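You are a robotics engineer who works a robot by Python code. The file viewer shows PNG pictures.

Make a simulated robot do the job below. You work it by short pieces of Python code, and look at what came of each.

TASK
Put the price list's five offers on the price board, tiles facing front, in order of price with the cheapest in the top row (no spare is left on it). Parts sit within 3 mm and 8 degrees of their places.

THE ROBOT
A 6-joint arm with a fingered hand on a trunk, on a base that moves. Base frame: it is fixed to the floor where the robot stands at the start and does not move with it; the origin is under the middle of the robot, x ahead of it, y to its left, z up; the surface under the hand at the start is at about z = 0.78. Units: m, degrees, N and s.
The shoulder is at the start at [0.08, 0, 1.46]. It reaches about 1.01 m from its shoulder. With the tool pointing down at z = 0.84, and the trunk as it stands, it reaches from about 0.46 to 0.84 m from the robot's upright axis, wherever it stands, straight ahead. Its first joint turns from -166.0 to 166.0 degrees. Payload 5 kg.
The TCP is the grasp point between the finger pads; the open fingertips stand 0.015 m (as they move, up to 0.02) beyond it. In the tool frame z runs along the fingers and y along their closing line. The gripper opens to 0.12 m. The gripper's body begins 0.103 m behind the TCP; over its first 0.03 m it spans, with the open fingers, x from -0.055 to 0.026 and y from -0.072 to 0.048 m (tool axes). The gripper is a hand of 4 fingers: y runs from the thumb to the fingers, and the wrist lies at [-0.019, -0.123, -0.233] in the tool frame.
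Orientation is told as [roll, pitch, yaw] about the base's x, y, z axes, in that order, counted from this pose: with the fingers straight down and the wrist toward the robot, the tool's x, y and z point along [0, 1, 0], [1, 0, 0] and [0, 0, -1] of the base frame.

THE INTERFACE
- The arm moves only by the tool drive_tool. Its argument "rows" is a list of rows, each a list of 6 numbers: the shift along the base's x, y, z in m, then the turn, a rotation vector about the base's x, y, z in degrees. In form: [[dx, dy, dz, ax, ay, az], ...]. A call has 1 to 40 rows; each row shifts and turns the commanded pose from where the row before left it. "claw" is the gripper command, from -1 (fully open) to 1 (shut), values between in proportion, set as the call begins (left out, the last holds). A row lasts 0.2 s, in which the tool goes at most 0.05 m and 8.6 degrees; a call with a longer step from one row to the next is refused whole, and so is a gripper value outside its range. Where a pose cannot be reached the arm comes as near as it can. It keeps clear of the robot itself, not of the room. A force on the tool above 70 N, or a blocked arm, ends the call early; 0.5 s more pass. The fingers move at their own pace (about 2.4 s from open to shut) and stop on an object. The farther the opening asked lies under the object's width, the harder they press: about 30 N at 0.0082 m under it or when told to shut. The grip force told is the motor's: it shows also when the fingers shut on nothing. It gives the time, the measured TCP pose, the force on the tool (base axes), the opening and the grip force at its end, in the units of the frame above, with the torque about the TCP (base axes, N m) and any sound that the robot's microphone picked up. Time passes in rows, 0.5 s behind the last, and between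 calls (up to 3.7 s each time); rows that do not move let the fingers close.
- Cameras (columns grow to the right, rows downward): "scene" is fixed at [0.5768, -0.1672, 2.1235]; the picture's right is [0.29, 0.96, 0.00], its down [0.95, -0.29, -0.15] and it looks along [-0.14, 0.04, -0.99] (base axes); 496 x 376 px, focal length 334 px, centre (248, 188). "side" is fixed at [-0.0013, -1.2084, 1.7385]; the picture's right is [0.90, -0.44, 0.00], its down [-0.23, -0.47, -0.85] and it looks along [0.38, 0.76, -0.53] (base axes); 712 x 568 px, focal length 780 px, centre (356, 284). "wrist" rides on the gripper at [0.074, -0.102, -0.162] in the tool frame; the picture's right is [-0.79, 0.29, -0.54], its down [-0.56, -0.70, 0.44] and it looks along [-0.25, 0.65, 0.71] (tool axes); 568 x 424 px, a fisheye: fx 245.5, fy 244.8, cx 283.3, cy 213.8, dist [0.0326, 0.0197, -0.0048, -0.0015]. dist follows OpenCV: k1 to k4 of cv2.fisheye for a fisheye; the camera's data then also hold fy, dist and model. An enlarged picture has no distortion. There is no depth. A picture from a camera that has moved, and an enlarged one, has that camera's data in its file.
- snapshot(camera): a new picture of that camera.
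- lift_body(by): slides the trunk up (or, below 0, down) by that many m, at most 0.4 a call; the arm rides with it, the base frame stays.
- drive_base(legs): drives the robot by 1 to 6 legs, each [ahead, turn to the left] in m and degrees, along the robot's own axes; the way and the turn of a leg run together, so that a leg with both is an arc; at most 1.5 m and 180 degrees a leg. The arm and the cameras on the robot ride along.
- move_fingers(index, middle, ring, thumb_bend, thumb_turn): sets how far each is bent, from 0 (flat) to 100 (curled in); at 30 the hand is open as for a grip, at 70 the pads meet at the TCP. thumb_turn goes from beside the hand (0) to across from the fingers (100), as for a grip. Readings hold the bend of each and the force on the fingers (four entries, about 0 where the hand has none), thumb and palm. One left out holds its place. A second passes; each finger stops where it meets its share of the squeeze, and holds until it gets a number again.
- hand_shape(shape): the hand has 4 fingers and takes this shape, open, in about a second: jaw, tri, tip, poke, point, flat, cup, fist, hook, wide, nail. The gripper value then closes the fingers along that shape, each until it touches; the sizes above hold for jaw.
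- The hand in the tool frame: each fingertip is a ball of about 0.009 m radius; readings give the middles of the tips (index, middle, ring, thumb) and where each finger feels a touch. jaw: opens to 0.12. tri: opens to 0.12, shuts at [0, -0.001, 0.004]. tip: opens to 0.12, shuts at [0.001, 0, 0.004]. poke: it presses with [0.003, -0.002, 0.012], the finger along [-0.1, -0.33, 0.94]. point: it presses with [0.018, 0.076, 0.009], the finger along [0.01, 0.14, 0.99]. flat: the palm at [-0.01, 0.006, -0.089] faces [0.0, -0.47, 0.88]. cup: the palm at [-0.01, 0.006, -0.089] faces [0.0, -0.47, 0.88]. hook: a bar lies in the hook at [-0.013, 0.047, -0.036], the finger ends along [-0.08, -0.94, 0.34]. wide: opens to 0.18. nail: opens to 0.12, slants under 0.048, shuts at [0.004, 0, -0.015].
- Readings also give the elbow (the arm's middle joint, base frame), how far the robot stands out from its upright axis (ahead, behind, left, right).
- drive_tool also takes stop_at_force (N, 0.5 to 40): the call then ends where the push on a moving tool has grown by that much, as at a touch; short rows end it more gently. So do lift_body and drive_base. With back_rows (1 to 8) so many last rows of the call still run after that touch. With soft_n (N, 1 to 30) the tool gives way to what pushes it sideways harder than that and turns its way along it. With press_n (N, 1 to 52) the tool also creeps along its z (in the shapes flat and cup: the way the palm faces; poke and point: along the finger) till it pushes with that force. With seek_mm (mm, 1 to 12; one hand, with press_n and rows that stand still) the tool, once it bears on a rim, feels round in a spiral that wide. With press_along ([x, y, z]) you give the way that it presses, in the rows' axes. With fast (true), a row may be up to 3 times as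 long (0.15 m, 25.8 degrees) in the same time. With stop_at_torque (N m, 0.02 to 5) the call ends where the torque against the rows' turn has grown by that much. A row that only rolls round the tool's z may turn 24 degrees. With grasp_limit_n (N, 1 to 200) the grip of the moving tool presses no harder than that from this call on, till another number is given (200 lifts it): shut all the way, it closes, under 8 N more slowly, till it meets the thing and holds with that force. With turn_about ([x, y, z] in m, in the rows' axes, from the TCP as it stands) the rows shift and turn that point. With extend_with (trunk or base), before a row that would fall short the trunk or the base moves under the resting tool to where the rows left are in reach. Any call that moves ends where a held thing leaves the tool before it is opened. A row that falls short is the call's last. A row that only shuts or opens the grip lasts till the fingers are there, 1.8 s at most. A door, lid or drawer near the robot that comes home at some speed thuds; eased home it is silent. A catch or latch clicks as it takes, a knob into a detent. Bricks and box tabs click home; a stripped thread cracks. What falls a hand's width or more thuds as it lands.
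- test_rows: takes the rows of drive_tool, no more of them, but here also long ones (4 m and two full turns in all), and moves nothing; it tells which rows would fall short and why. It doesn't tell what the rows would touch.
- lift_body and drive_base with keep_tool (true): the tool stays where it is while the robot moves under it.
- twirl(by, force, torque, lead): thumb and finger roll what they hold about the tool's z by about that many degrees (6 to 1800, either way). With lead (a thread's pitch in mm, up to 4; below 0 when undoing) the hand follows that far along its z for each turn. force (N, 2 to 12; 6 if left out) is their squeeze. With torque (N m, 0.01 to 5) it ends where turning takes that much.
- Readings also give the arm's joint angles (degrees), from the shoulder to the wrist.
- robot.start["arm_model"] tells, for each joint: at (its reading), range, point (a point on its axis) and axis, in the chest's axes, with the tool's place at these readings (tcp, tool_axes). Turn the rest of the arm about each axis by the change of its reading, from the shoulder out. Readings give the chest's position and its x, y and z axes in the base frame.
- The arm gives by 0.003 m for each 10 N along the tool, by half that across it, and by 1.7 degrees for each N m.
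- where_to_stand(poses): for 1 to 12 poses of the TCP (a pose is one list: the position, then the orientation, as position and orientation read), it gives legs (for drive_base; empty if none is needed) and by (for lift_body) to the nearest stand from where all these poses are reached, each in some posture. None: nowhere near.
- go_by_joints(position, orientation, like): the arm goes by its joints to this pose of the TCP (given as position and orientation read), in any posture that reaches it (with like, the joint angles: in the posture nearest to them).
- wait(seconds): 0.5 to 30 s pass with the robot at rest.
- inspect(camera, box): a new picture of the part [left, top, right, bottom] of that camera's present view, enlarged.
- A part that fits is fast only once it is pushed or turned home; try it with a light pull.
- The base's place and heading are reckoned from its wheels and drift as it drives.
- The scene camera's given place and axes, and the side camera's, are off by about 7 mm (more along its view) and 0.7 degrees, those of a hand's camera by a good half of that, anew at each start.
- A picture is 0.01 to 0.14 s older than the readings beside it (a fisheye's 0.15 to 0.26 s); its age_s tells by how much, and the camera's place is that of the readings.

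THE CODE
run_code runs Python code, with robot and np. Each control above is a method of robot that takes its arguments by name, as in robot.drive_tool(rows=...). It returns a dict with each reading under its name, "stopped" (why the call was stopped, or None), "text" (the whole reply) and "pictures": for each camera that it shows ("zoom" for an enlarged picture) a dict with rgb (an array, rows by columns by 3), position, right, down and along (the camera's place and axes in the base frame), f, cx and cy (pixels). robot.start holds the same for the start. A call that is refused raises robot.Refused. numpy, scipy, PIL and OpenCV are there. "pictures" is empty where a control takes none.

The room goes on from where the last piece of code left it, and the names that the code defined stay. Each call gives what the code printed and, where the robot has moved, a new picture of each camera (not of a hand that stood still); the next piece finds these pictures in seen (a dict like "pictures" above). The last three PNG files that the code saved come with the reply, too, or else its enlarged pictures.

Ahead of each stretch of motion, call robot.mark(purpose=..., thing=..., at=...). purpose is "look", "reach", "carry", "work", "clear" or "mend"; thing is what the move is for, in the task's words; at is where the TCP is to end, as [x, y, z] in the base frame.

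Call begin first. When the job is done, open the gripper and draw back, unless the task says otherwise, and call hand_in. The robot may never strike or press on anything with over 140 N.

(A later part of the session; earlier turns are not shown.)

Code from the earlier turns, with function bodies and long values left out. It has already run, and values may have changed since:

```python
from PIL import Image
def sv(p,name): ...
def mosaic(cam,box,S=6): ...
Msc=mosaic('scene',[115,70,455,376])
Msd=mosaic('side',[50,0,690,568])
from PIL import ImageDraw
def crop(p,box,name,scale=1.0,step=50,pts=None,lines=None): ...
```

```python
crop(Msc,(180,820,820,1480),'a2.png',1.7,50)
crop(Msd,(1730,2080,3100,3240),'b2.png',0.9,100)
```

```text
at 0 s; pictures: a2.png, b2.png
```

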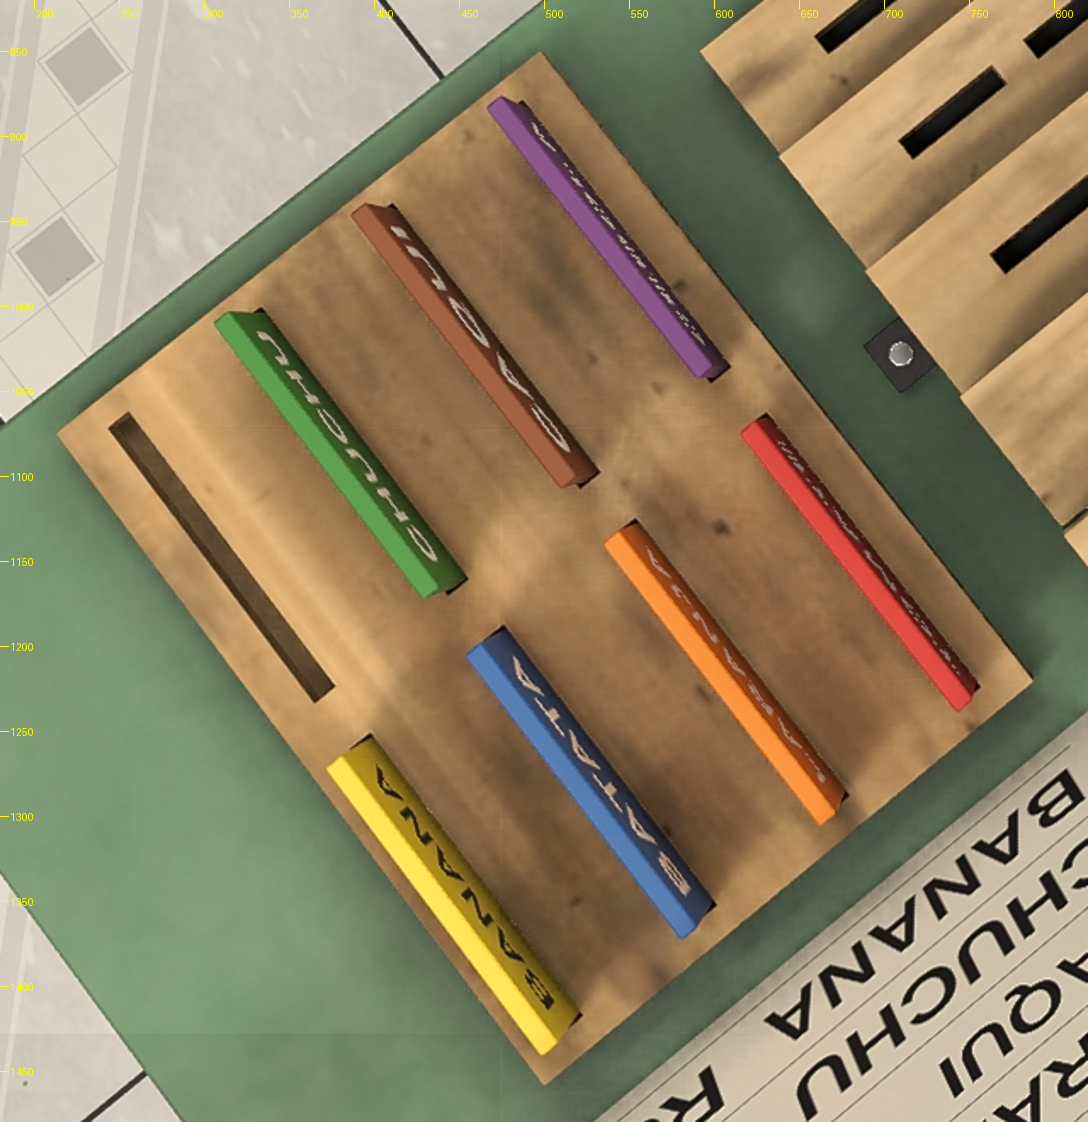

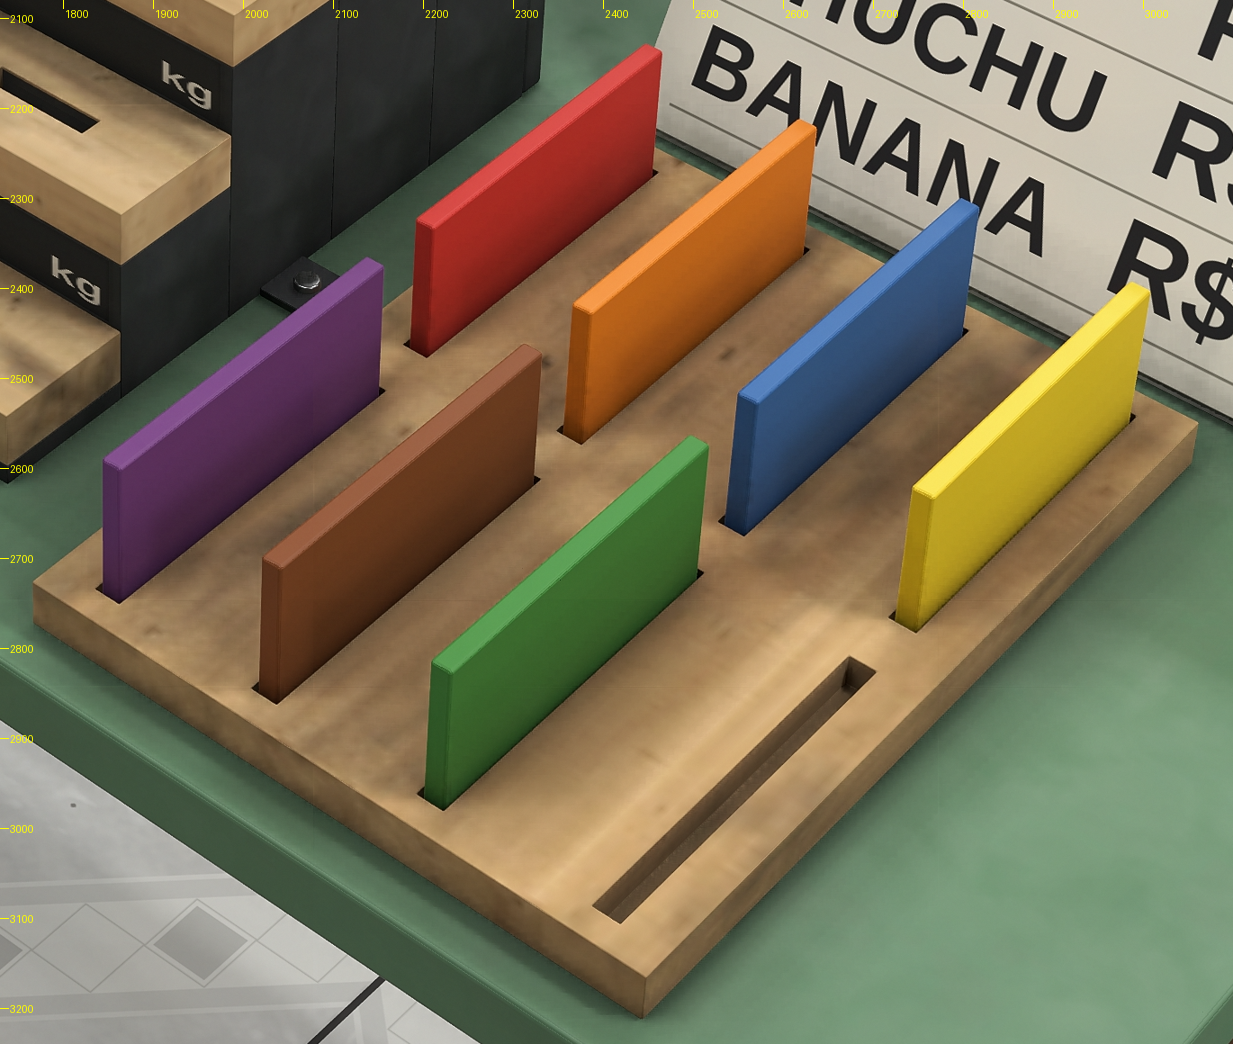

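```python
np.set_printoptions(precision=4,suppress=True,linewidth=160)
from scipy.spatial.transform import Rotation as Rot
from scipy.optimize import least_squares
def camR(p):
    R=np.array([p['right'],p['down'],p['along']]).T
    u,_,vt=np.linalg.svd(R); return u@vt
def ray(p,uv):
    d=camR(p)@np.array([(uv[0]-p['cx'])/p['f'],(uv[1]-p['cy'])/p['f'],1.]); return np.array(p['position']),d/np.linalg.norm(d)
def proj(p,X):
    q=(np.asarray(X)-p['position'])@camR(p)
    return np.stack([p['cx']+p['f']*q[...,0]/q[...,2],p['cy']+p['f']*q[...,1]/q[...,2]],-1)
def tri(*obs):
    A=np.zeros((3,3));b=np.zeros(3);rs=[ray(p,uv) for p,uv in obs]
    for o,d in rs:
        P=np.eye(3)-np.outer(d,d);A+=P;b+=P@o
    X=np.linalg.solve(A,b)
    return X,max(np.linalg.norm(np.cross(X-o,d)) for o,d in rs)
def onz(p,uv,z):
    o,d=ray(p,uv); return o+d*(z-o[2])/d[2]
def C(o,s): return lambda x,y:np.array([o[0]+x/s,o[1]+y/s])
a1=C((560,560),1.6); b1=C((1200,1300),.9); c1=C((750,850),.9); a2=C((1180,160),1.8); b2=C((300,1230),1.25); a3=C((180,820),1.7); b3=C((1730,2080),.9)
pairs={'fr0':(a1(51,465),b1(484,1117)),'fr1':(a1(125,563),b1(598,915)),'fr2':(a1(206,670),b1(711,716)),'fr3':(a1(296,789),b1(822,520)),'fr4':(a1(393,917),b1(932,326)),'br4':(a1(497,1047),b1(1032,264)),
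'fl2':(a2(81,697),c1(273,684)),'fl3':(a2(222,789),c1(372,518)),'fl4':(a2(378,890),c1(471,355)),
's3a':(a1(523,902),b1(885,262)),'s3b':(a1(539,923),b1(902,252)),'s3c':(a1(638,839),b1(802,210)),'s3d':(a1(623,820),b1(785,219)),
's2a':(a1(656,792),b1(751,204)),'s1a':(a1(816,660),b1(598,139)),'s1c':(a1(930,598),b1(524,92)),
'n_l':(a2(383,984),c1(547,350)),
'dr_a':(a2(402,71),b2(44,604)),'dr_b':(a2(57,540),b2(665,799)),
'dt00':(a2(439,65),b2(84,451)),'dt00b':(a2(524,141),b2(199,396)),'dt30':(a2(149,460),b2(592,605)),'dt04':(a2(1003,450),b2(610,113)),
'nr_a':(a3(541,52),b3(33,582)),'nr_b':(a3(57,433),b3(645,977)),'nr_c':(a3(544,1085),b3(1198,423)),
'es_a':(a3(108,428),b3(620,923)),'es_b':(a3(128,412),b3(592,906)),'es_c':(a3(335,687),b3(849,656)),'es_d':(a3(315,703),b3(876,671)),
'yel':(a3(327,768),b3(932,494)),'yel2':(a3(542,1056),b3(1150,290)),
'tab_fl':(np.array([1455,68.]),np.array([73,1707.])),'tab_bl':(np.array([1982,648.]),b2(1053,25))}
P={}
for k,(u,v) in pairs.items():
    X,e=tri((Msc,u),(Msd,v));P[k]=X;print(k,X,round(e*1000,1))
for a,b in [('fr0','fr1'),('fr3','fr4'),('fr4','fl4'),('s3a','s3b'),('s3b','s3c'),('s3a','s2a'),('s2a','s1a'),('es_a','es_b'),('es_b','es_c'),('yel','yel2'),('dt00','dt30'),('dt00','dt04'),('dt00','dt00b')]:
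    d=P[b]-P[a];print(a,b,d,np.linalg.norm(d[:2]).round(4),np.degrees(np.arctan2(d[1],d[0])).round(2))
```

```text
fr0 [ 0.4353 -0.2656  0.8006] 2.6
fr1 [ 0.4868 -0.2448  0.8514] 2.2
fr2 [ 0.5383 -0.224   0.9019] 1.7
fr3 [ 0.5901 -0.2029  0.9519] 1.5
fr4 [ 0.6412 -0.1824  1.0026] 0.9
br4 [ 0.6932 -0.1614  1.002 ] 0.8
fl2 [0.3793 0.1732 0.8994] 2.9
fl3 [0.4309 0.1935 0.9504] 2.8
fl4 [0.4827 0.2143 1.0007] 2.4
s3a [ 0.6491 -0.1381  1.0019] 1.4
s3b [ 0.6575 -0.135   1.0021] 1.3
s3c [ 0.6406 -0.0941  1.002 ] 1.2
s3d [ 0.6327 -0.0969  1.0018] 1.5
s2a [ 0.6268 -0.0831  1.0023] 1.7
s1a [ 0.6001 -0.0162  1.0017] 1.7
s1c [0.5917 0.0283 1.0015] 1.5
n_l [0.5114 0.2059 1.0003] 2.4
dr_a [0.1603 0.4057 0.7863] 4.3
dr_b [0.3001 0.2155 0.788 ] 3.8
dt00 [0.1792 0.3964 0.8407] 4.1
dt00b [0.2171 0.4166 0.84  ] 3.3
dt30 [0.2924 0.2423 0.8415] 3.7
dt04 [0.3812 0.5439 0.841 ] 3.4
nr_a [ 0.4156 -0.3262  0.7876] 2.6
nr_b [ 0.5029 -0.5448  0.788 ] 1.8
nr_c [ 0.7901 -0.431   0.7894] 1.1
es_a [ 0.5069 -0.5254  0.7885] 1.9
es_b [ 0.5031 -0.5164  0.7884] 2.0
es_c [ 0.6266 -0.4674  0.789 ] 1.6
es_d [ 0.6302 -0.4763  0.789 ] 1.5
yel [ 0.6516 -0.4655  0.8442] 1.3
yel2 [ 0.7716 -0.4182  0.8437] 1.1
tab_fl [0.0725 0.4814 0.7707] 4.7
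tab_bl [0.5783 0.6834 0.7685] 3.0
fr0 fr1 [0.0515 0.0208 0.0508] 0.0555 21.99
fr3 fr4 [0.051  0.0205 0.0507] 0.055 21.87
fr4 fl4 [-0.1585  0.3968 -0.0019] 0.4272 111.77
s3a s3b [0.0084 0.0031 0.0002] 0.0089 20.07
s3b s3c [-0.0169  0.041  -0.0001] 0.0443 112.37
s3a s2a [-0.0223  0.0551  0.0003] 0.0594 112.02
s2a s1a [-0.0267  0.0669 -0.0006] 0.072 111.73
es_a es_b [-0.0037  0.0089 -0.0001] 0.0097 112.59
es_b es_c [0.1234 0.0491 0.0006] 0.1328 21.67
yel yel2 [ 0.12    0.0472 -0.0005] 0.1289 21.49
dt00 dt30 [ 0.1132 -0.154   0.0008] 0.1912 -53.69
dt00 dt04 [0.202  0.1475 0.0003] 0.2501 36.13
dt00 dt00b [ 0.0379  0.0202 -0.0007] 0.043 28.02
at 0 s; pictures: none, as the robot has not moved
```

```python
def Rtool(rpy):
    R0=np.array([[0,1,0],[1,0,0],[0,0,-1.]]).T
    return Rot.from_euler('xyz',rpy,degrees=True).as_matrix()@R0
st=robot.start
Rt=Rtool(st['orientation']); tips=np.array(st['position'])+np.array(st['fingertips'])@Rt.T
pts=proj(Msd,tips); print(pts)
crop(Msd,(1650,0,2550,800),'a.png',1.3,100,pts=pts)
pts2=proj(Msc,tips)
crop(Msc,(1150,700,1750,1450),'b.png',1.4,100,pts=pts2)
print(tri((Msc,a1(535,1112)),(Msd,np.array([836/.35,700+192/.35]))))
print(tri((Msc,np.array([591/.6,894/.6])),(Msd,np.array([952/.35,700+246/.35]))))
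print(tri((Msc,np.array([492/.6,744/.6])),(Msd,np.array([856/.35,700+522/.35]))))
print(tri((Msc,np.array([245/.6,946/.6])),(Msd,np.array([1187/.35,700+697/.35]))))
print([m for m in dir(robot) if not m.startswith('_')])
```

```text
[[2271.4922  566.4604]
 [2312.2141  585.9411]
 [2350.6339  591.5588]
 [1908.2863  627.7003]]
(array([ 0.703 , -0.1566,  1.1161]), np.float64(0.0008459775136697407))
(array([ 0.8417, -0.146 ,  1.026 ]), np.float64(0.0013662775039015417))
(array([ 0.7227, -0.1972,  0.7837]), np.float64(0.0003490723923738304))
(array([ 0.8462, -0.5103,  0.7766]), np.float64(0.0008335168337810843))
['Refused', 'start']
at 0 s; pictures: a.png, b.png
```

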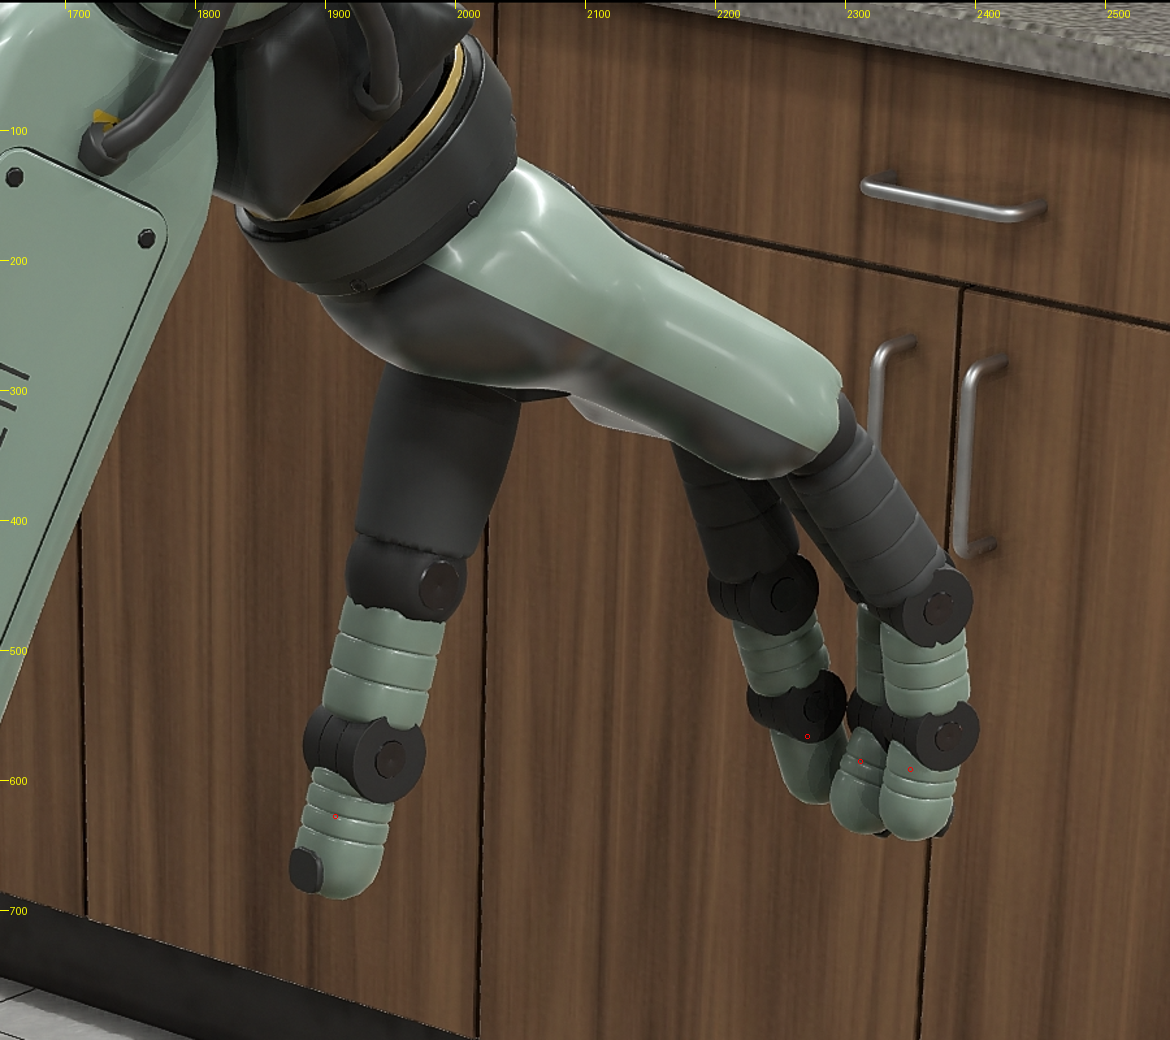

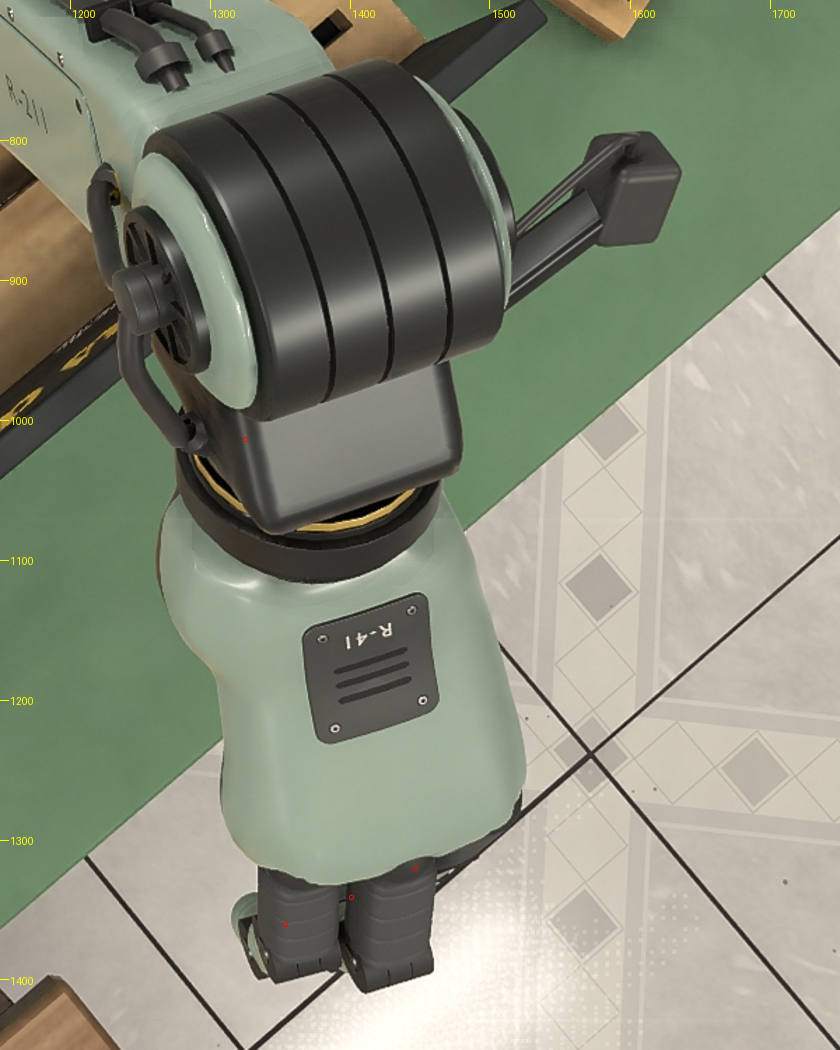

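```python
lib=r'''
import numpy as np, cv2
from scipy.spatial.transform import Rotation as Rot
from scipy.optimize import least_squares
from scipy.ndimage import map_coordinates
def Rz(a):
    c,s=np.cos(np.radians(a)),np.sin(np.radians(a)); return np.array([[c,-s,0],[s,c,0],[0,0,1.]])
def fr(q,k): return np.array([q[k+'x'],q[k+'y'],q[k+'z']]),Rz(q[k+'a'])
def W(q,k,p):
    o,R=fr(q,k); return o+np.asarray(p,float)@R.T
def Lc(q,k,X):
    o,R=fr(q,k); return (np.asarray(X,float)-o)@R
# board frame: u back, v left, origin front right top of lowest step
def bslot(q,row,j):
    return np.array([q['su']+row*q['D'],q['v%d'%j],row*q['H']]),(q['nl'] if j==0 else q['dl'])
def rect(c,du,dv):
    c=np.array(c,float); p=[c+[-du/2,-dv/2,0],c+[du/2,-dv/2,0],c+[du/2,dv/2,0],c+[-du/2,dv/2,0]]
    return [(p[i],p[(i+1)%4]) for i in range(4)]
# rack frames: u = from a tile's face to its back, v = left seen from the front, origin first slot centre on rack top
def dslot(q,i,j): return np.array([i*q['dpu'],j*q['dpv'],0.])
def nslot(q,i,j): return np.array([i*q['npu'],j*q['npv'],0.])
def bedges(q):
    E=[];K=[]
    for r in range(5):
        for j in range(4):
            c,l=bslot(q,r,j)
            for n,e in enumerate(rect(c,q['sw'],l)): E.append(e);K.append(('bs',r,j,n))
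        z=r*q['H'];u=r*q['D']
        E+= [([u,0,z],[u,q['W'],z]),([u,0,z],[u+q['D'],0,z]),([u,q['W'],z],[u+q['D'],q['W'],z]),([u,0,z-q['T']],[u,q['W'],z-q['T']]),([u,0,z-q['T']],[u+q['D'],0,z-q['T']])]
        K+=[('be',r,0,n) for n in range(5)]
    return W(q,'b',np.array(E,float)),K
def redges(q):
    E=[];K=[]
    for k,sl,ni,nj,l in(('d',dslot,4,5,q['dl']),('n',nslot,4,2,q['nl'])):
        e=[]
        for i in range(ni):
            for j in range(nj):
                for n,x in enumerate(rect(sl(q,i,j),q['sw'],l)): e.append(x);K.append((k+'s',i,j,n))
        c=(sl(q,0,0)+sl(q,ni-1,nj-1))/2
        for n,x in enumerate(rect(c,q[k+'U'],q[k+'V'])): e.append(x);K.append((k+'e',0,0,n))
        E.append(W(q,k,np.array(e,float)))
    return np.concatenate(E),K
def ccam(q,p):
    R=np.array([p['right'],p['down'],p['along']]).T
    u,_,vt=np.linalg.svd(R); R=u@vt; o=np.array(p['position'],float); k=p['cam']
    o=o+R@np.array([q[k+'_t%d'%i] for i in range(3)]); R=R@Rot.from_rotvec(np.radians([q[k+'_r%d'%i] for i in range(3)])).as_matrix()
    k=p.get('pose')
    if k is not None and k+'_t0' in q:
        o=o+np.array([q[k+'_t%d'%i] for i in range(3)]); R=Rot.from_rotvec(np.radians([q[k+'_r%d'%i] for i in range(3)])).as_matrix()@R
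    return o,R
def pj(q,p,X,oR=None):
    o,R=oR or ccam(q,p); c=(np.asarray(X,float)-o)@R
    return np.stack([p['cx']+p['f']*c[...,0]/c[...,2],p['cy']+p['f']*c[...,1]/c[...,2]],-1)
def rayq(q,p,uv):
    o,R=ccam(q,p); d=R@np.array([(uv[0]-p['cx'])/p['f'],(uv[1]-p['cy'])/p['f'],1.]); return o,d/np.linalg.norm(d)
def triq(q,*obs):
    A=np.zeros((3,3));b=np.zeros(3);rs=[rayq(q,p,uv) for p,uv in obs]
    for o,d in rs:
        P=np.eye(3)-np.outer(d,d);A+=P;b+=P@o
    X=np.linalg.solve(A,b); return X,max(np.linalg.norm(np.cross(X-o,d)) for o,d in rs)
def occl(o,X,boxes,eps=0.0012):
    hid=np.zeros(len(X),bool)
    for c,R,h in boxes:
        a=(o-c)@R; d=(X-o)@R; L=np.linalg.norm(d,axis=1); d=np.where(np.abs(d)<1e-12,1e-12,d)
        t1=(-h-a)/d;t2=(h-a)/d
        tn=np.minimum(t1,t2).max(1);tf=np.maximum(t1,t2).min(1)
        hid|=(tn<tf)&(tf>0)&(tn<1-eps/L)
    return hid
def findedge(p,uv,nrm,w,tang=2,minc=6):
    im=p.get('_f')
    if im is None: im=p['_f']=cv2.GaussianBlur(np.asarray(p['rgb']).astype(np.float32),(0,0),0.8)
    s=np.arange(-w-1,w+1.01,0.5); t=np.stack([-nrm[:,1],nrm[:,0]],1); prof=0
    for k in np.linspace(-tang,tang,3):
        xy=uv[:,None]+nrm[:,None]*s[None,:,None]+k*t[:,None]-0.5
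        prof=prof+np.stack([map_coordinates(im[...,c],[xy[...,1],xy[...,0]],order=1,mode='nearest') for c in range(3)],-1)/3
    g=np.linalg.norm(prof[:,2:]-prof[:,:-2],axis=2); ss=s[1:-1]
    gw=g*(1-0.5*(ss/(w+1))**2)
    i=np.argmax(gw,1); ok=(i>0)&(i<len(ss)-1); i=np.clip(i,1,len(ss)-2); n=np.arange(len(i))
    a,b,c=g[n,i-1],g[n,i],g[n,i+1]; den=a-2*b+c
    off=ss[i]+0.5*np.clip(0.5*(a-c)/np.where(den<-1e-6,den,-1e9),-1,1)
    return off,ok&(b>minc)&(b>=a)&(b>=c),b
def solve(q,free,fun,prior=None,loss='soft_l1'):
    prior=prior or {}
    def f(x):
        qq=dict(q);qq.update(zip(free,x))
        return np.concatenate([fun(qq),[(qq[k]-m)/s for k,(m,s) in prior.items() if k in free]])
    sc=[1. if (k[-1]=='a' or '_r' in k) else 0.01 for k in free]
    r=least_squares(f,[q[k] for k in free],x_scale=sc,loss=loss,max_nfev=30)
    qq=dict(q);qq.update(zip(free,r.x)); return qq,r
'''
open('lib.py','w').write(lib); exec(lib)
Msc['cam']='scene';Msd['cam']='side'
q=dict(bx=.4353,by=-.2656,bz=.801,ba=21.8,D=.055,H=.05,W=.427,T=.02,su=.028,sw=.0095,dl=.044,nl=.134,v3=.06,v2=.12,v1=.192,v0=.345,
 dx=.2,dy=.41,dz=.788,da=-53.8,dpu=.0637,dpv=.0625,dU=.236,dV=.31,nx=.49,ny=-.32,nz=.788,na=-68.3,npu=.064,npv=.152,nU=.236,nV=.309,th=.054,tt=.008,dw=.04,nw=.13)
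for c in('scene','side','wrist'):
    for i in range(3): q[c+'_t%d'%i]=0.;q[c+'_r%d'%i]=0.
# point observations: (picture, function, pixel)
PO=[]
def sc_(r,j,n): return lambda q:W(q,'b',rect(bslot(q,r,j)[0],q['sw'],bslot(q,r,j)[1])[n][0])
for r,(u,v) in enumerate([pairs['fr%d'%i] for i in range(5)]):
    f=(lambda r:lambda q:W(q,'b',[r*q['D'],0,r*q['H']]))(r); PO+=[(Msc,f,u),(Msd,f,v)]
for r in(2,3,4):
    f=(lambda r:lambda q:W(q,'b',[r*q['D'],q['W'],r*q['H']]))(r); u,v=pairs['fl%d'%r]; PO+=[(Msc,f,u),(Msd,f,v)]
for (r,j),l in {(0,3):[(159,451),(171,466),(256,399),(244,383)],(4,3):[(523,902),(539,923),(638,839),(623,820)],(0,2):[(272,361),(284,377),(368,309),(356,293)],(4,2):[(656,792),(672,812),(772,729),(756,710)],(0,1):[(406,254),(418,269),(501,202),(489,187)],(4,1):[(816,660),(832,680),(930,598),(914,579)]}.items():
    PO+=[(Msc,sc_(r,j,n),a1(*x)) for n,x in enumerate(l)]
for (r,j),l in {(0,3):[(447,1031),(466,1019),(370,961),(351,973)],(4,3):[(885,262),(902,252),(802,210),(785,219)],(0,2):[(320,954),(339,942),(247,887),(229,899)],(4,2):[(751,204),(768,195),(671,155),(655,165)],(0,1):[(174,866),(193,855),(107,803),(88,814)],(4,1):[(598,139),(614,130),(524,92),(508,101)]}.items():
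    PO+=[(Msd,sc_(r,j,n),b1(*x)) for n,x in enumerate(l)]
for (r,j),l in {(0,0):[(375,1146),(394,1136),(169,1002),(150,1012)],(4,0):[(786,451),(803,443),(564,343),(547,350)]}.items():
    PO+=[(Msd,sc_(r,j,n),c1(*x)) for n,x in enumerate(l)]
def rc(k,n):
    def f(q):
        sl,ni,nj=(dslot,4,5) if k=='d' else (nslot,4,2)
        return W(q,k,rect((sl(q,0,0)+sl(q,ni-1,nj-1))/2,q[k+'U'],q[k+'V'])[n][0])
    return f
PO+=[(Msc,rc('d',0),a2(402,71)),(Msd,rc('d',0),b2(44,604)),(Msc,rc('d',1),a2(57,540)),(Msd,rc('d',1),b2(665,799)),(Msc,rc('d',2),a2(749,1020))]
for k,n in(('nr_a',0),('nr_b',1),('nr_c',2)): PO+=[(Msc,rc('n',n),pairs[k][0]),(Msd,rc('n',n),pairs[k][1])]
PO+=[(Msc,rc('n',3),a3(1033,681))]
def rs(k,i,j,n): return lambda q:W(q,k,rect((dslot if k=='d' else nslot)(q,i,j),q['sw'],q[k+'l'])[n][0])
for k,n in(('es_a',1),('es_b',0),('es_c',3),('es_d',2)): PO+=[(Msc,rs('n',3,0,n),pairs[k][0]),(Msd,rs('n',3,0,n),pairs[k][1])]
PO+=[(Msd,rs('n',0,0,0),b3(96,589)),(Msd,rs('n',0,1,0),b3(403,345)),(Msd,rs('n',3,1,0),b3(889,618)),(Msd,rs('n',0,1,2),b3(659,172)),(Msd,rs('n',3,1,2),b3(1136,417))]
for (i,j),x in {(0,0):(104,605),(1,0):(267,656),(2,0):(433,709),(3,0):(607,763),(3,1):(738,659),(3,2):(863,563),(0,4):(621,256),(2,4):(933,341),(1,3):(657,380)}.items(): PO.append((Msd,rs('d',i,j,0),b2(*x)))
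for (i,j),x in {(0,0):(381,133),(1,0):(289,259),(2,0):(196,386),(3,0):(102,515),(0,4):(925,504),(3,4):(651,899),(1,2):(560,446),(2,3):(606,670)}.items(): PO.append((Msc,rs('d',i,j,1),a2(*x)))
for (i,j),x in {(0,0):(479,201),(3,0):(201,585),(0,4):(1027,576),(3,4):(755,973)}.items(): PO.append((Msc,rs('d',i,j,2),a2(*x)))
# fingertips in the side view
a4=C((1650,0),1.3)
for n,x in((2,(915,806)),(1,(864,800)),(3,(343,858))): PO.append((Msd,(lambda X:lambda q:X)(tips[n]),a4(*x)))
def ptres(q): return np.concatenate([(pj(q,p,f(q))-uv)/1.5 for p,f,uv in PO])
prior={}
for c,st_,sr in(('scene',.006,.5),('side',.006,.5),('wrist',.003,.3)):
    for i in range(3): prior[c+'_t%d'%i]=(0,st_*(1.6 if i==2 else 1)); prior[c+'_r%d'%i]=(0,sr)
geo=[k for k in q if '_' not in k and k not in('T','th','tt','dw','nw')]
q,r=solve(q,geo+[k for k in q if k.startswith(('scene','side'))],ptres,prior)
print({k:round(float(v),4) for k,v in q.items()}); print(np.abs(r.fun).max(),r.fun.std(), r.fun[2*len(PO)-6:2*len(PO)])
```

```text
{'bx': 0.4289, 'by': -0.262, 'bz': 0.8114, 'ba': 21.5232, 'D': 0.0562, 'H': 0.05, 'W': 0.4305, 'T': 0.02, 'su': 0.0277, 'sw': 0.0092, 'dl': 0.0451, 'nl': 0.1324, 'v3': 0.0607, 'v2': 0.1208, 'v1': 0.1931, 'v0': 0.3458, 'dx': 0.1927, 'dy': 0.4154, 'dz': 0.8001, 'da': -53.7883, 'dpu': 0.0642, 'dpv': 0.0632, 'dU': 0.2373, 'dV': 0.3135, 'nx': 0.489, 'ny': -0.3145, 'nz': 0.7987, 'na': -68.4929, 'npu': 0.0642, 'npv': 0.1549, 'nU': 0.2359, 'nV': 0.3096, 'th': 0.054, 'tt': 0.008, 'dw': 0.04, 'nw': 0.13, 'scene_t0': -0.0019, 'scene_r0': 0.6502, 'scene_t1': 0.0039, 'scene_r1': 0.2139, 'scene_t2': -0.0189, 'scene_r2': 0.1472, 'side_t0': -0.0017, 'side_r0': 0.325, 'side_t1': -0.0007, 'side_r1': -0.063, 'side_t2': -0.0026, 'side_r2': 0.3079, 'wrist_t0': 0.0, 'wrist_r0': 0.0, 'wrist_t1':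 0.0, 'wrist_r1': 0.0, 'wrist_t2': 0.0, 'wrist_r2': 0.0}
1.9718856486524519 0.49317478824971034 [ 0.0022  0.5015  0.554  -0.0423 -0.4942 -0.4794]
at 0 s; pictures: none, as the robot has not moved
```

```python
lib2=r'''
def fish(p,X,q):
    pp=dict(p);pp['cam']='wrist';o,R=ccam(q,pp); c=(np.asarray(X,float)-o)@R
    r=np.hypot(c[...,0],c[...,1]); th=np.arctan2(r,c[...,2]); k=p['dist']
    td=th*(1+k[0]*th**2+k[1]*th**4+k[2]*th**6+k[3]*th**8)
    return np.stack([p['cx']+p['f']*td*c[...,0]/r,p['cy']+p['fy']*td*c[...,1]/r],-1)
def tilebox(q,k,c,w):
    o,R=fr(q,k); return (W(q,k,np.array(c)+[0,0,q['th']/2]),R,np.array([q['tt']/2+.0005,w/2+.001,q['th']/2]))
def boxes(q,S):
    B=[];o,R=fr(q,'b')
    for r in range(5):
        z1=r*q['H'];z0=-.032
        B.append((W(q,'b',[(r+.5)*q['D'],q['W']/2,(z0+z1)/2]),R,np.array([q['D']/2,q['W']/2,(z1-z0)/2])))
    z1=4*q['H']+.115
    B.append((W(q,'b',[5*q['D']+.006,q['W']/2,(z1-.032)/2]),R,np.array([.006,q['W']/2,(z1+.032)/2])))
    for (i,j) in S['d']: B.append(tilebox(q,'d',dslot(q,i,j),q['dw']))
    for (i,j) in S['n']: B.append(tilebox(q,'n',nslot(q,i,j),q['nw']))
    for (r,j) in S['b']: B.append(tilebox(q,'b',bslot(q,r,j)[0],q['nw'] if j==0 else q['dw']))
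    return B
def alledges(q):
    E,K=bedges(q);E2,K2=redges(q); return np.concatenate([E,E2]),K+K2
def measure(q,p,S,w,extra=[],sel=None):
    E,K=alledges(q); o,R=ccam(q,p); idx=[];ts=[]
    for n,(e,k) in enumerate(zip(E,K)):
        if k[0][1]=='s' and (k[1],k[2]) in S[k[0][0]]: continue
        if sel and not sel(k): continue
        L=np.linalg.norm(e[1]-e[0]); m=2 if L<.02 else min(int(L/.012)+1,14)
        for t in ([.35,.65] if m==2 else np.linspace(.004/L,1-.004/L,m)): idx.append(n);ts.append(t)
    idx=np.array(idx);ts=np.array(ts)
    X=E[idx,0]+(E[idx,1]-E[idx,0])*ts[:,None]; dirn=E[idx,1]-E[idx,0]; dirn/=np.linalg.norm(dirn,axis=1)[:,None]
    uv=pj(q,p,X); H,Wd=p['rgb'].shape[:2]
    ok=((X-o)@R[:,2]>.03)&(uv[:,0]>w+4)&(uv[:,0]<Wd-w-4)&(uv[:,1]>w+4)&(uv[:,1]<H-w-4)&~occl(o,X,boxes(q,S)+list(extra))
    idx,ts,X,dirn,uv=idx[ok],ts[ok],X[ok],dirn[ok],uv[ok]
    if len(idx)==0: return None
    t=pj(q,p,X+dirn*.001)-uv; t/=np.linalg.norm(t,axis=1)[:,None]; nr=np.stack([-t[:,1],t[:,0]],1)
    off,ok,g=findedge(p,uv,nr,w)
    return dict(p=p,idx=idx[ok],ts=ts[ok],uv=(uv+nr*off[:,None])[ok],nr=nr[ok],g=g[ok])
def edgeres(q,Ms,E=None,sig=0.7):
    if E is None: E,K=alledges(q)
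    out=[]
    for m in Ms:
        X=E[m['idx'],0]+(E[m['idx'],1]-E[m['idx'],0])*m['ts'][:,None]
        out.append(((pj(q,m['p'],X)-m['uv'])*m['nr']).sum(1)/sig)
    return np.concatenate(out) if out else np.zeros(0)
'''
open('lib2.py','w').write(lib2); exec(lib2)
def zoomw(X,half=45,wp=None,pose=None):
    wp=wp or WP
    uv=fish(wp,X,q); box=[max(0,uv[0]-half),max(0,uv[1]-half),min(568,uv[0]+half),min(424,uv[1]+half)]
    z=robot.inspect(camera='wrist',box=[float(x) for x in box])['pictures']['zoom']; z=dict(z); z['cam']='wrist'; z['pose']=pose; return z
def overlay(p,name,S=None,M=None,scale=1.5,box=None,more=None):
    E,K=alledges(q); o,R=ccam(q,p)
    ok=(((E-o)@R[:,2])>.02).all(1)
    if S is not None: ok&=~occl(o,E.mean(1),boxes(q,S))
    L=list(pj(q,p,E[ok]))
    if more is not None: L+=list(pj(q,p,np.array(more)))
    H,Wd=p['rgb'].shape[:2]
    crop(p,box or (0,0,Wd,H),name,scale,0,pts=None if M is None else M['uv'],lines=L)
S=dict(d={(i,j) for i in range(4) for j in range(5)},n={(i,j) for i in range(4) for j in range(2)}-{(3,0)},b=set())
WP=robot.start['pictures']['wrist']
Z0=[zoomw(W(q,'b',[.18,.33,.15]),60,pose='p0'),zoomw(W(q,'b',[.18,.12,.15]),50,pose='p0'),zoomw(W(q,'n',[.15,0,0]),45,pose='p0')]
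for z,n in zip(Z0,'abc'): overlay(z,n+'.png',S)
```

```text
at 0 s; pictures: a.png, b.png, c.png
```

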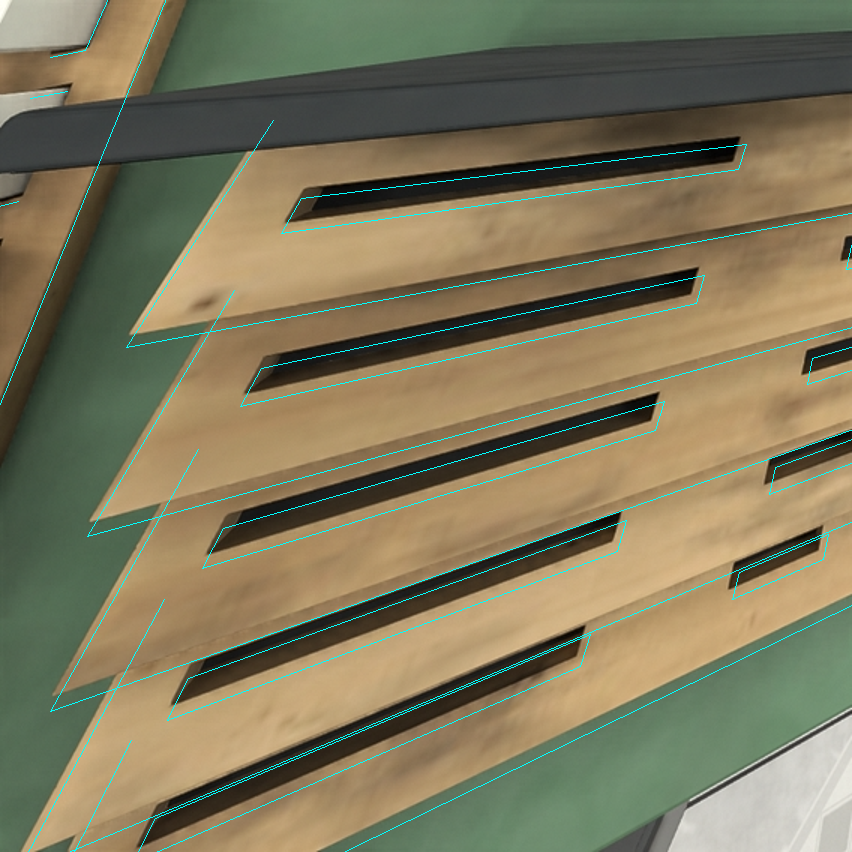

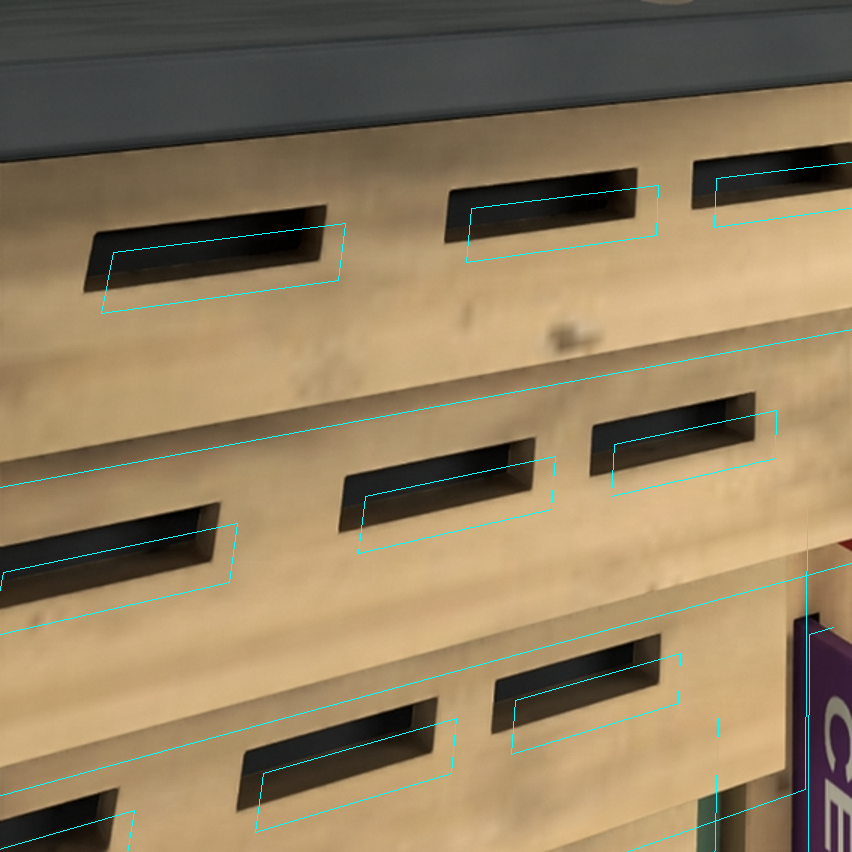

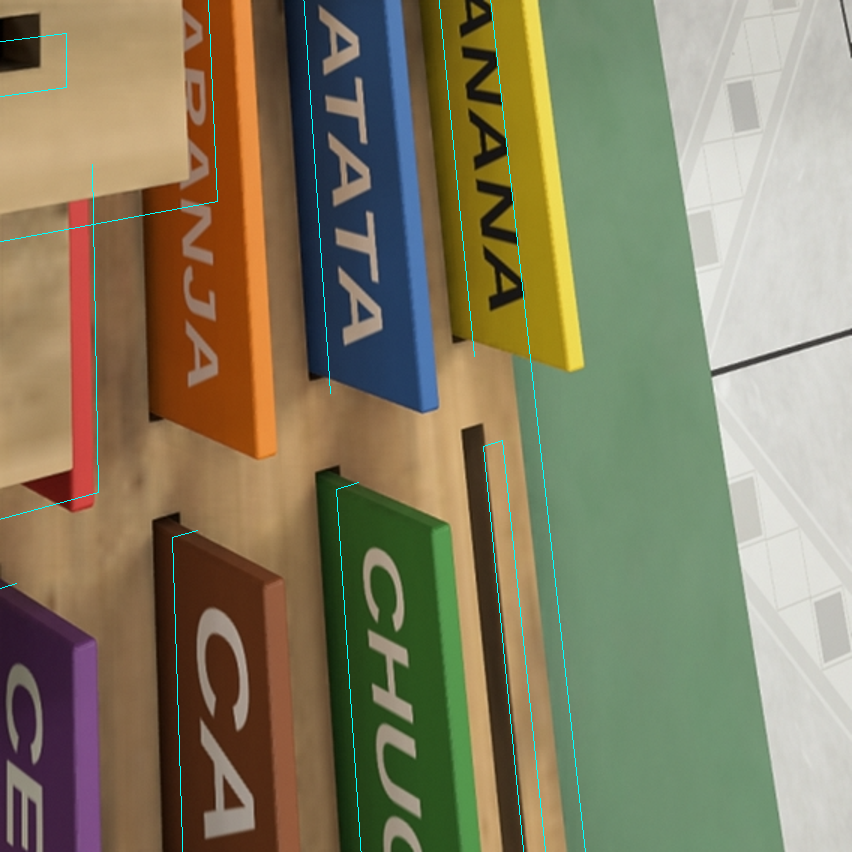

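```python
s15=C((0,0),1.5)
for (r,j),l in {(4,0):[(736,163),(741,137),(303,188),(285,222)],(3,0):[(694,295),(699,268),(263,356),(245,394)],(2,0):[(654,420),(660,393),(225,514),(207,555)]}.items():
    PO+=[(Z0[0],sc_(r,j,n),s15(*x)) for n,x in enumerate(l)]
for (r,j),l in {(4,1):[(321,260),(327,205),(94,232),(83,292)],(4,2):[(636,217),(638,168),(449,190),(444,243)],(3,3):[(755,440),(756,392),(593,425),(590,476)],(2,3):[(660,681),(661,634),(495,680),(491,733)]}.items():
    PO+=[(Z0[1],sc_(r,j,n),s15(*x)) for n,x in enumerate(l)]
PO+=[(Z0[2],rs('n',3,0,3),s15(461,430)),(Z0[2],rs('n',3,0,2),s15(483,424)),(Z0[2],rs('n',1,0,3),s15(152,520)),(Z0[2],rs('n',1,1,0),s15(149,421))]
cams=[k for k in q if k.startswith(('scene','side','wrist'))]
q,r=solve(q,geo+cams,ptres,prior)
def pq(keys=None): print({k:round(float(v),4) for k,v in q.items() if (keys is None and not k.startswith('p')) or (keys and k in keys)})
pq(); print(np.abs(r.fun).max(),r.fun.std())
def tileedges(q,k,c,w):
    c=np.array(c,float);t=q['tt']/2;h=q['th']
    e=rect(c+[0,0,h],q['tt'],w)
    e+=[(c+[a*t,b*w/2,0.003],c+[a*t,b*w/2,h]) for a,b in((-1,-1),(1,-1),(1,1),(-1,1))]
    return W(q,k,np.array(e))
more=np.concatenate([tileedges(q,'d',dslot(q,*x),q['dw']) for x in S['d']]+[tileedges(q,'n',nslot(q,*x),q['nw']) for x in S['n']])
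overlay(Msd,'a.png',S,box=(300,1230,1300,1950),scale=1.25,more=more)
overlay(Msd,'b.png',S,box=(1730,2080,3100,3240),scale=.9,more=more)
overlay(Z0[2],'c.png',S,more=more)
```

```text
{'bx': 0.4302, 'by': -0.2598, 'bz': 0.809, 'ba': 21.5772, 'D': 0.0563, 'H': 0.0501, 'W': 0.4316, 'T': 0.02, 'su': 0.0277, 'sw': 0.0092, 'dl': 0.0454, 'nl': 0.1327, 'v3': 0.0608, 'v2': 0.1211, 'v1': 0.1936, 'v0': 0.3464, 'dx': 0.193, 'dy': 0.4193, 'dz': 0.7976, 'da': -53.7547, 'dpu': 0.0644, 'dpv': 0.0633, 'dU': 0.2379, 'dV': 0.3145, 'nx': 0.4905, 'ny': -0.3123, 'nz': 0.7963, 'na': -68.4543, 'npu': 0.0644, 'npv': 0.1552, 'nU': 0.2365, 'nV': 0.3103, 'th': 0.054, 'tt': 0.008, 'dw': 0.04, 'nw': 0.13, 'scene_t0': 0.0013, 'scene_r0': 0.6505, 'scene_t1': 0.0046, 'scene_r1': 0.1989, 'scene_t2': -0.0202, 'scene_r2': 0.1088, 'side_t0': -0.0007, 'side_r0': 0.3064, 'side_t1': -0.0011, 'side_r1': -0.0983, 'side_t2': -0.0028, 'side_r2': 0.2916, 'wrist_t0': 0.0024, 'wrist_r0': 0.0865, 'wrist_t1': -0.0016, 'wrist_r1': 0.2, 'wrist_t2': -0.0045, 'wrist_r2': 0.0724}
2.1016674523356684 0.4942324355882229
at 0 s; pictures: a.png, b.png, c.png
```

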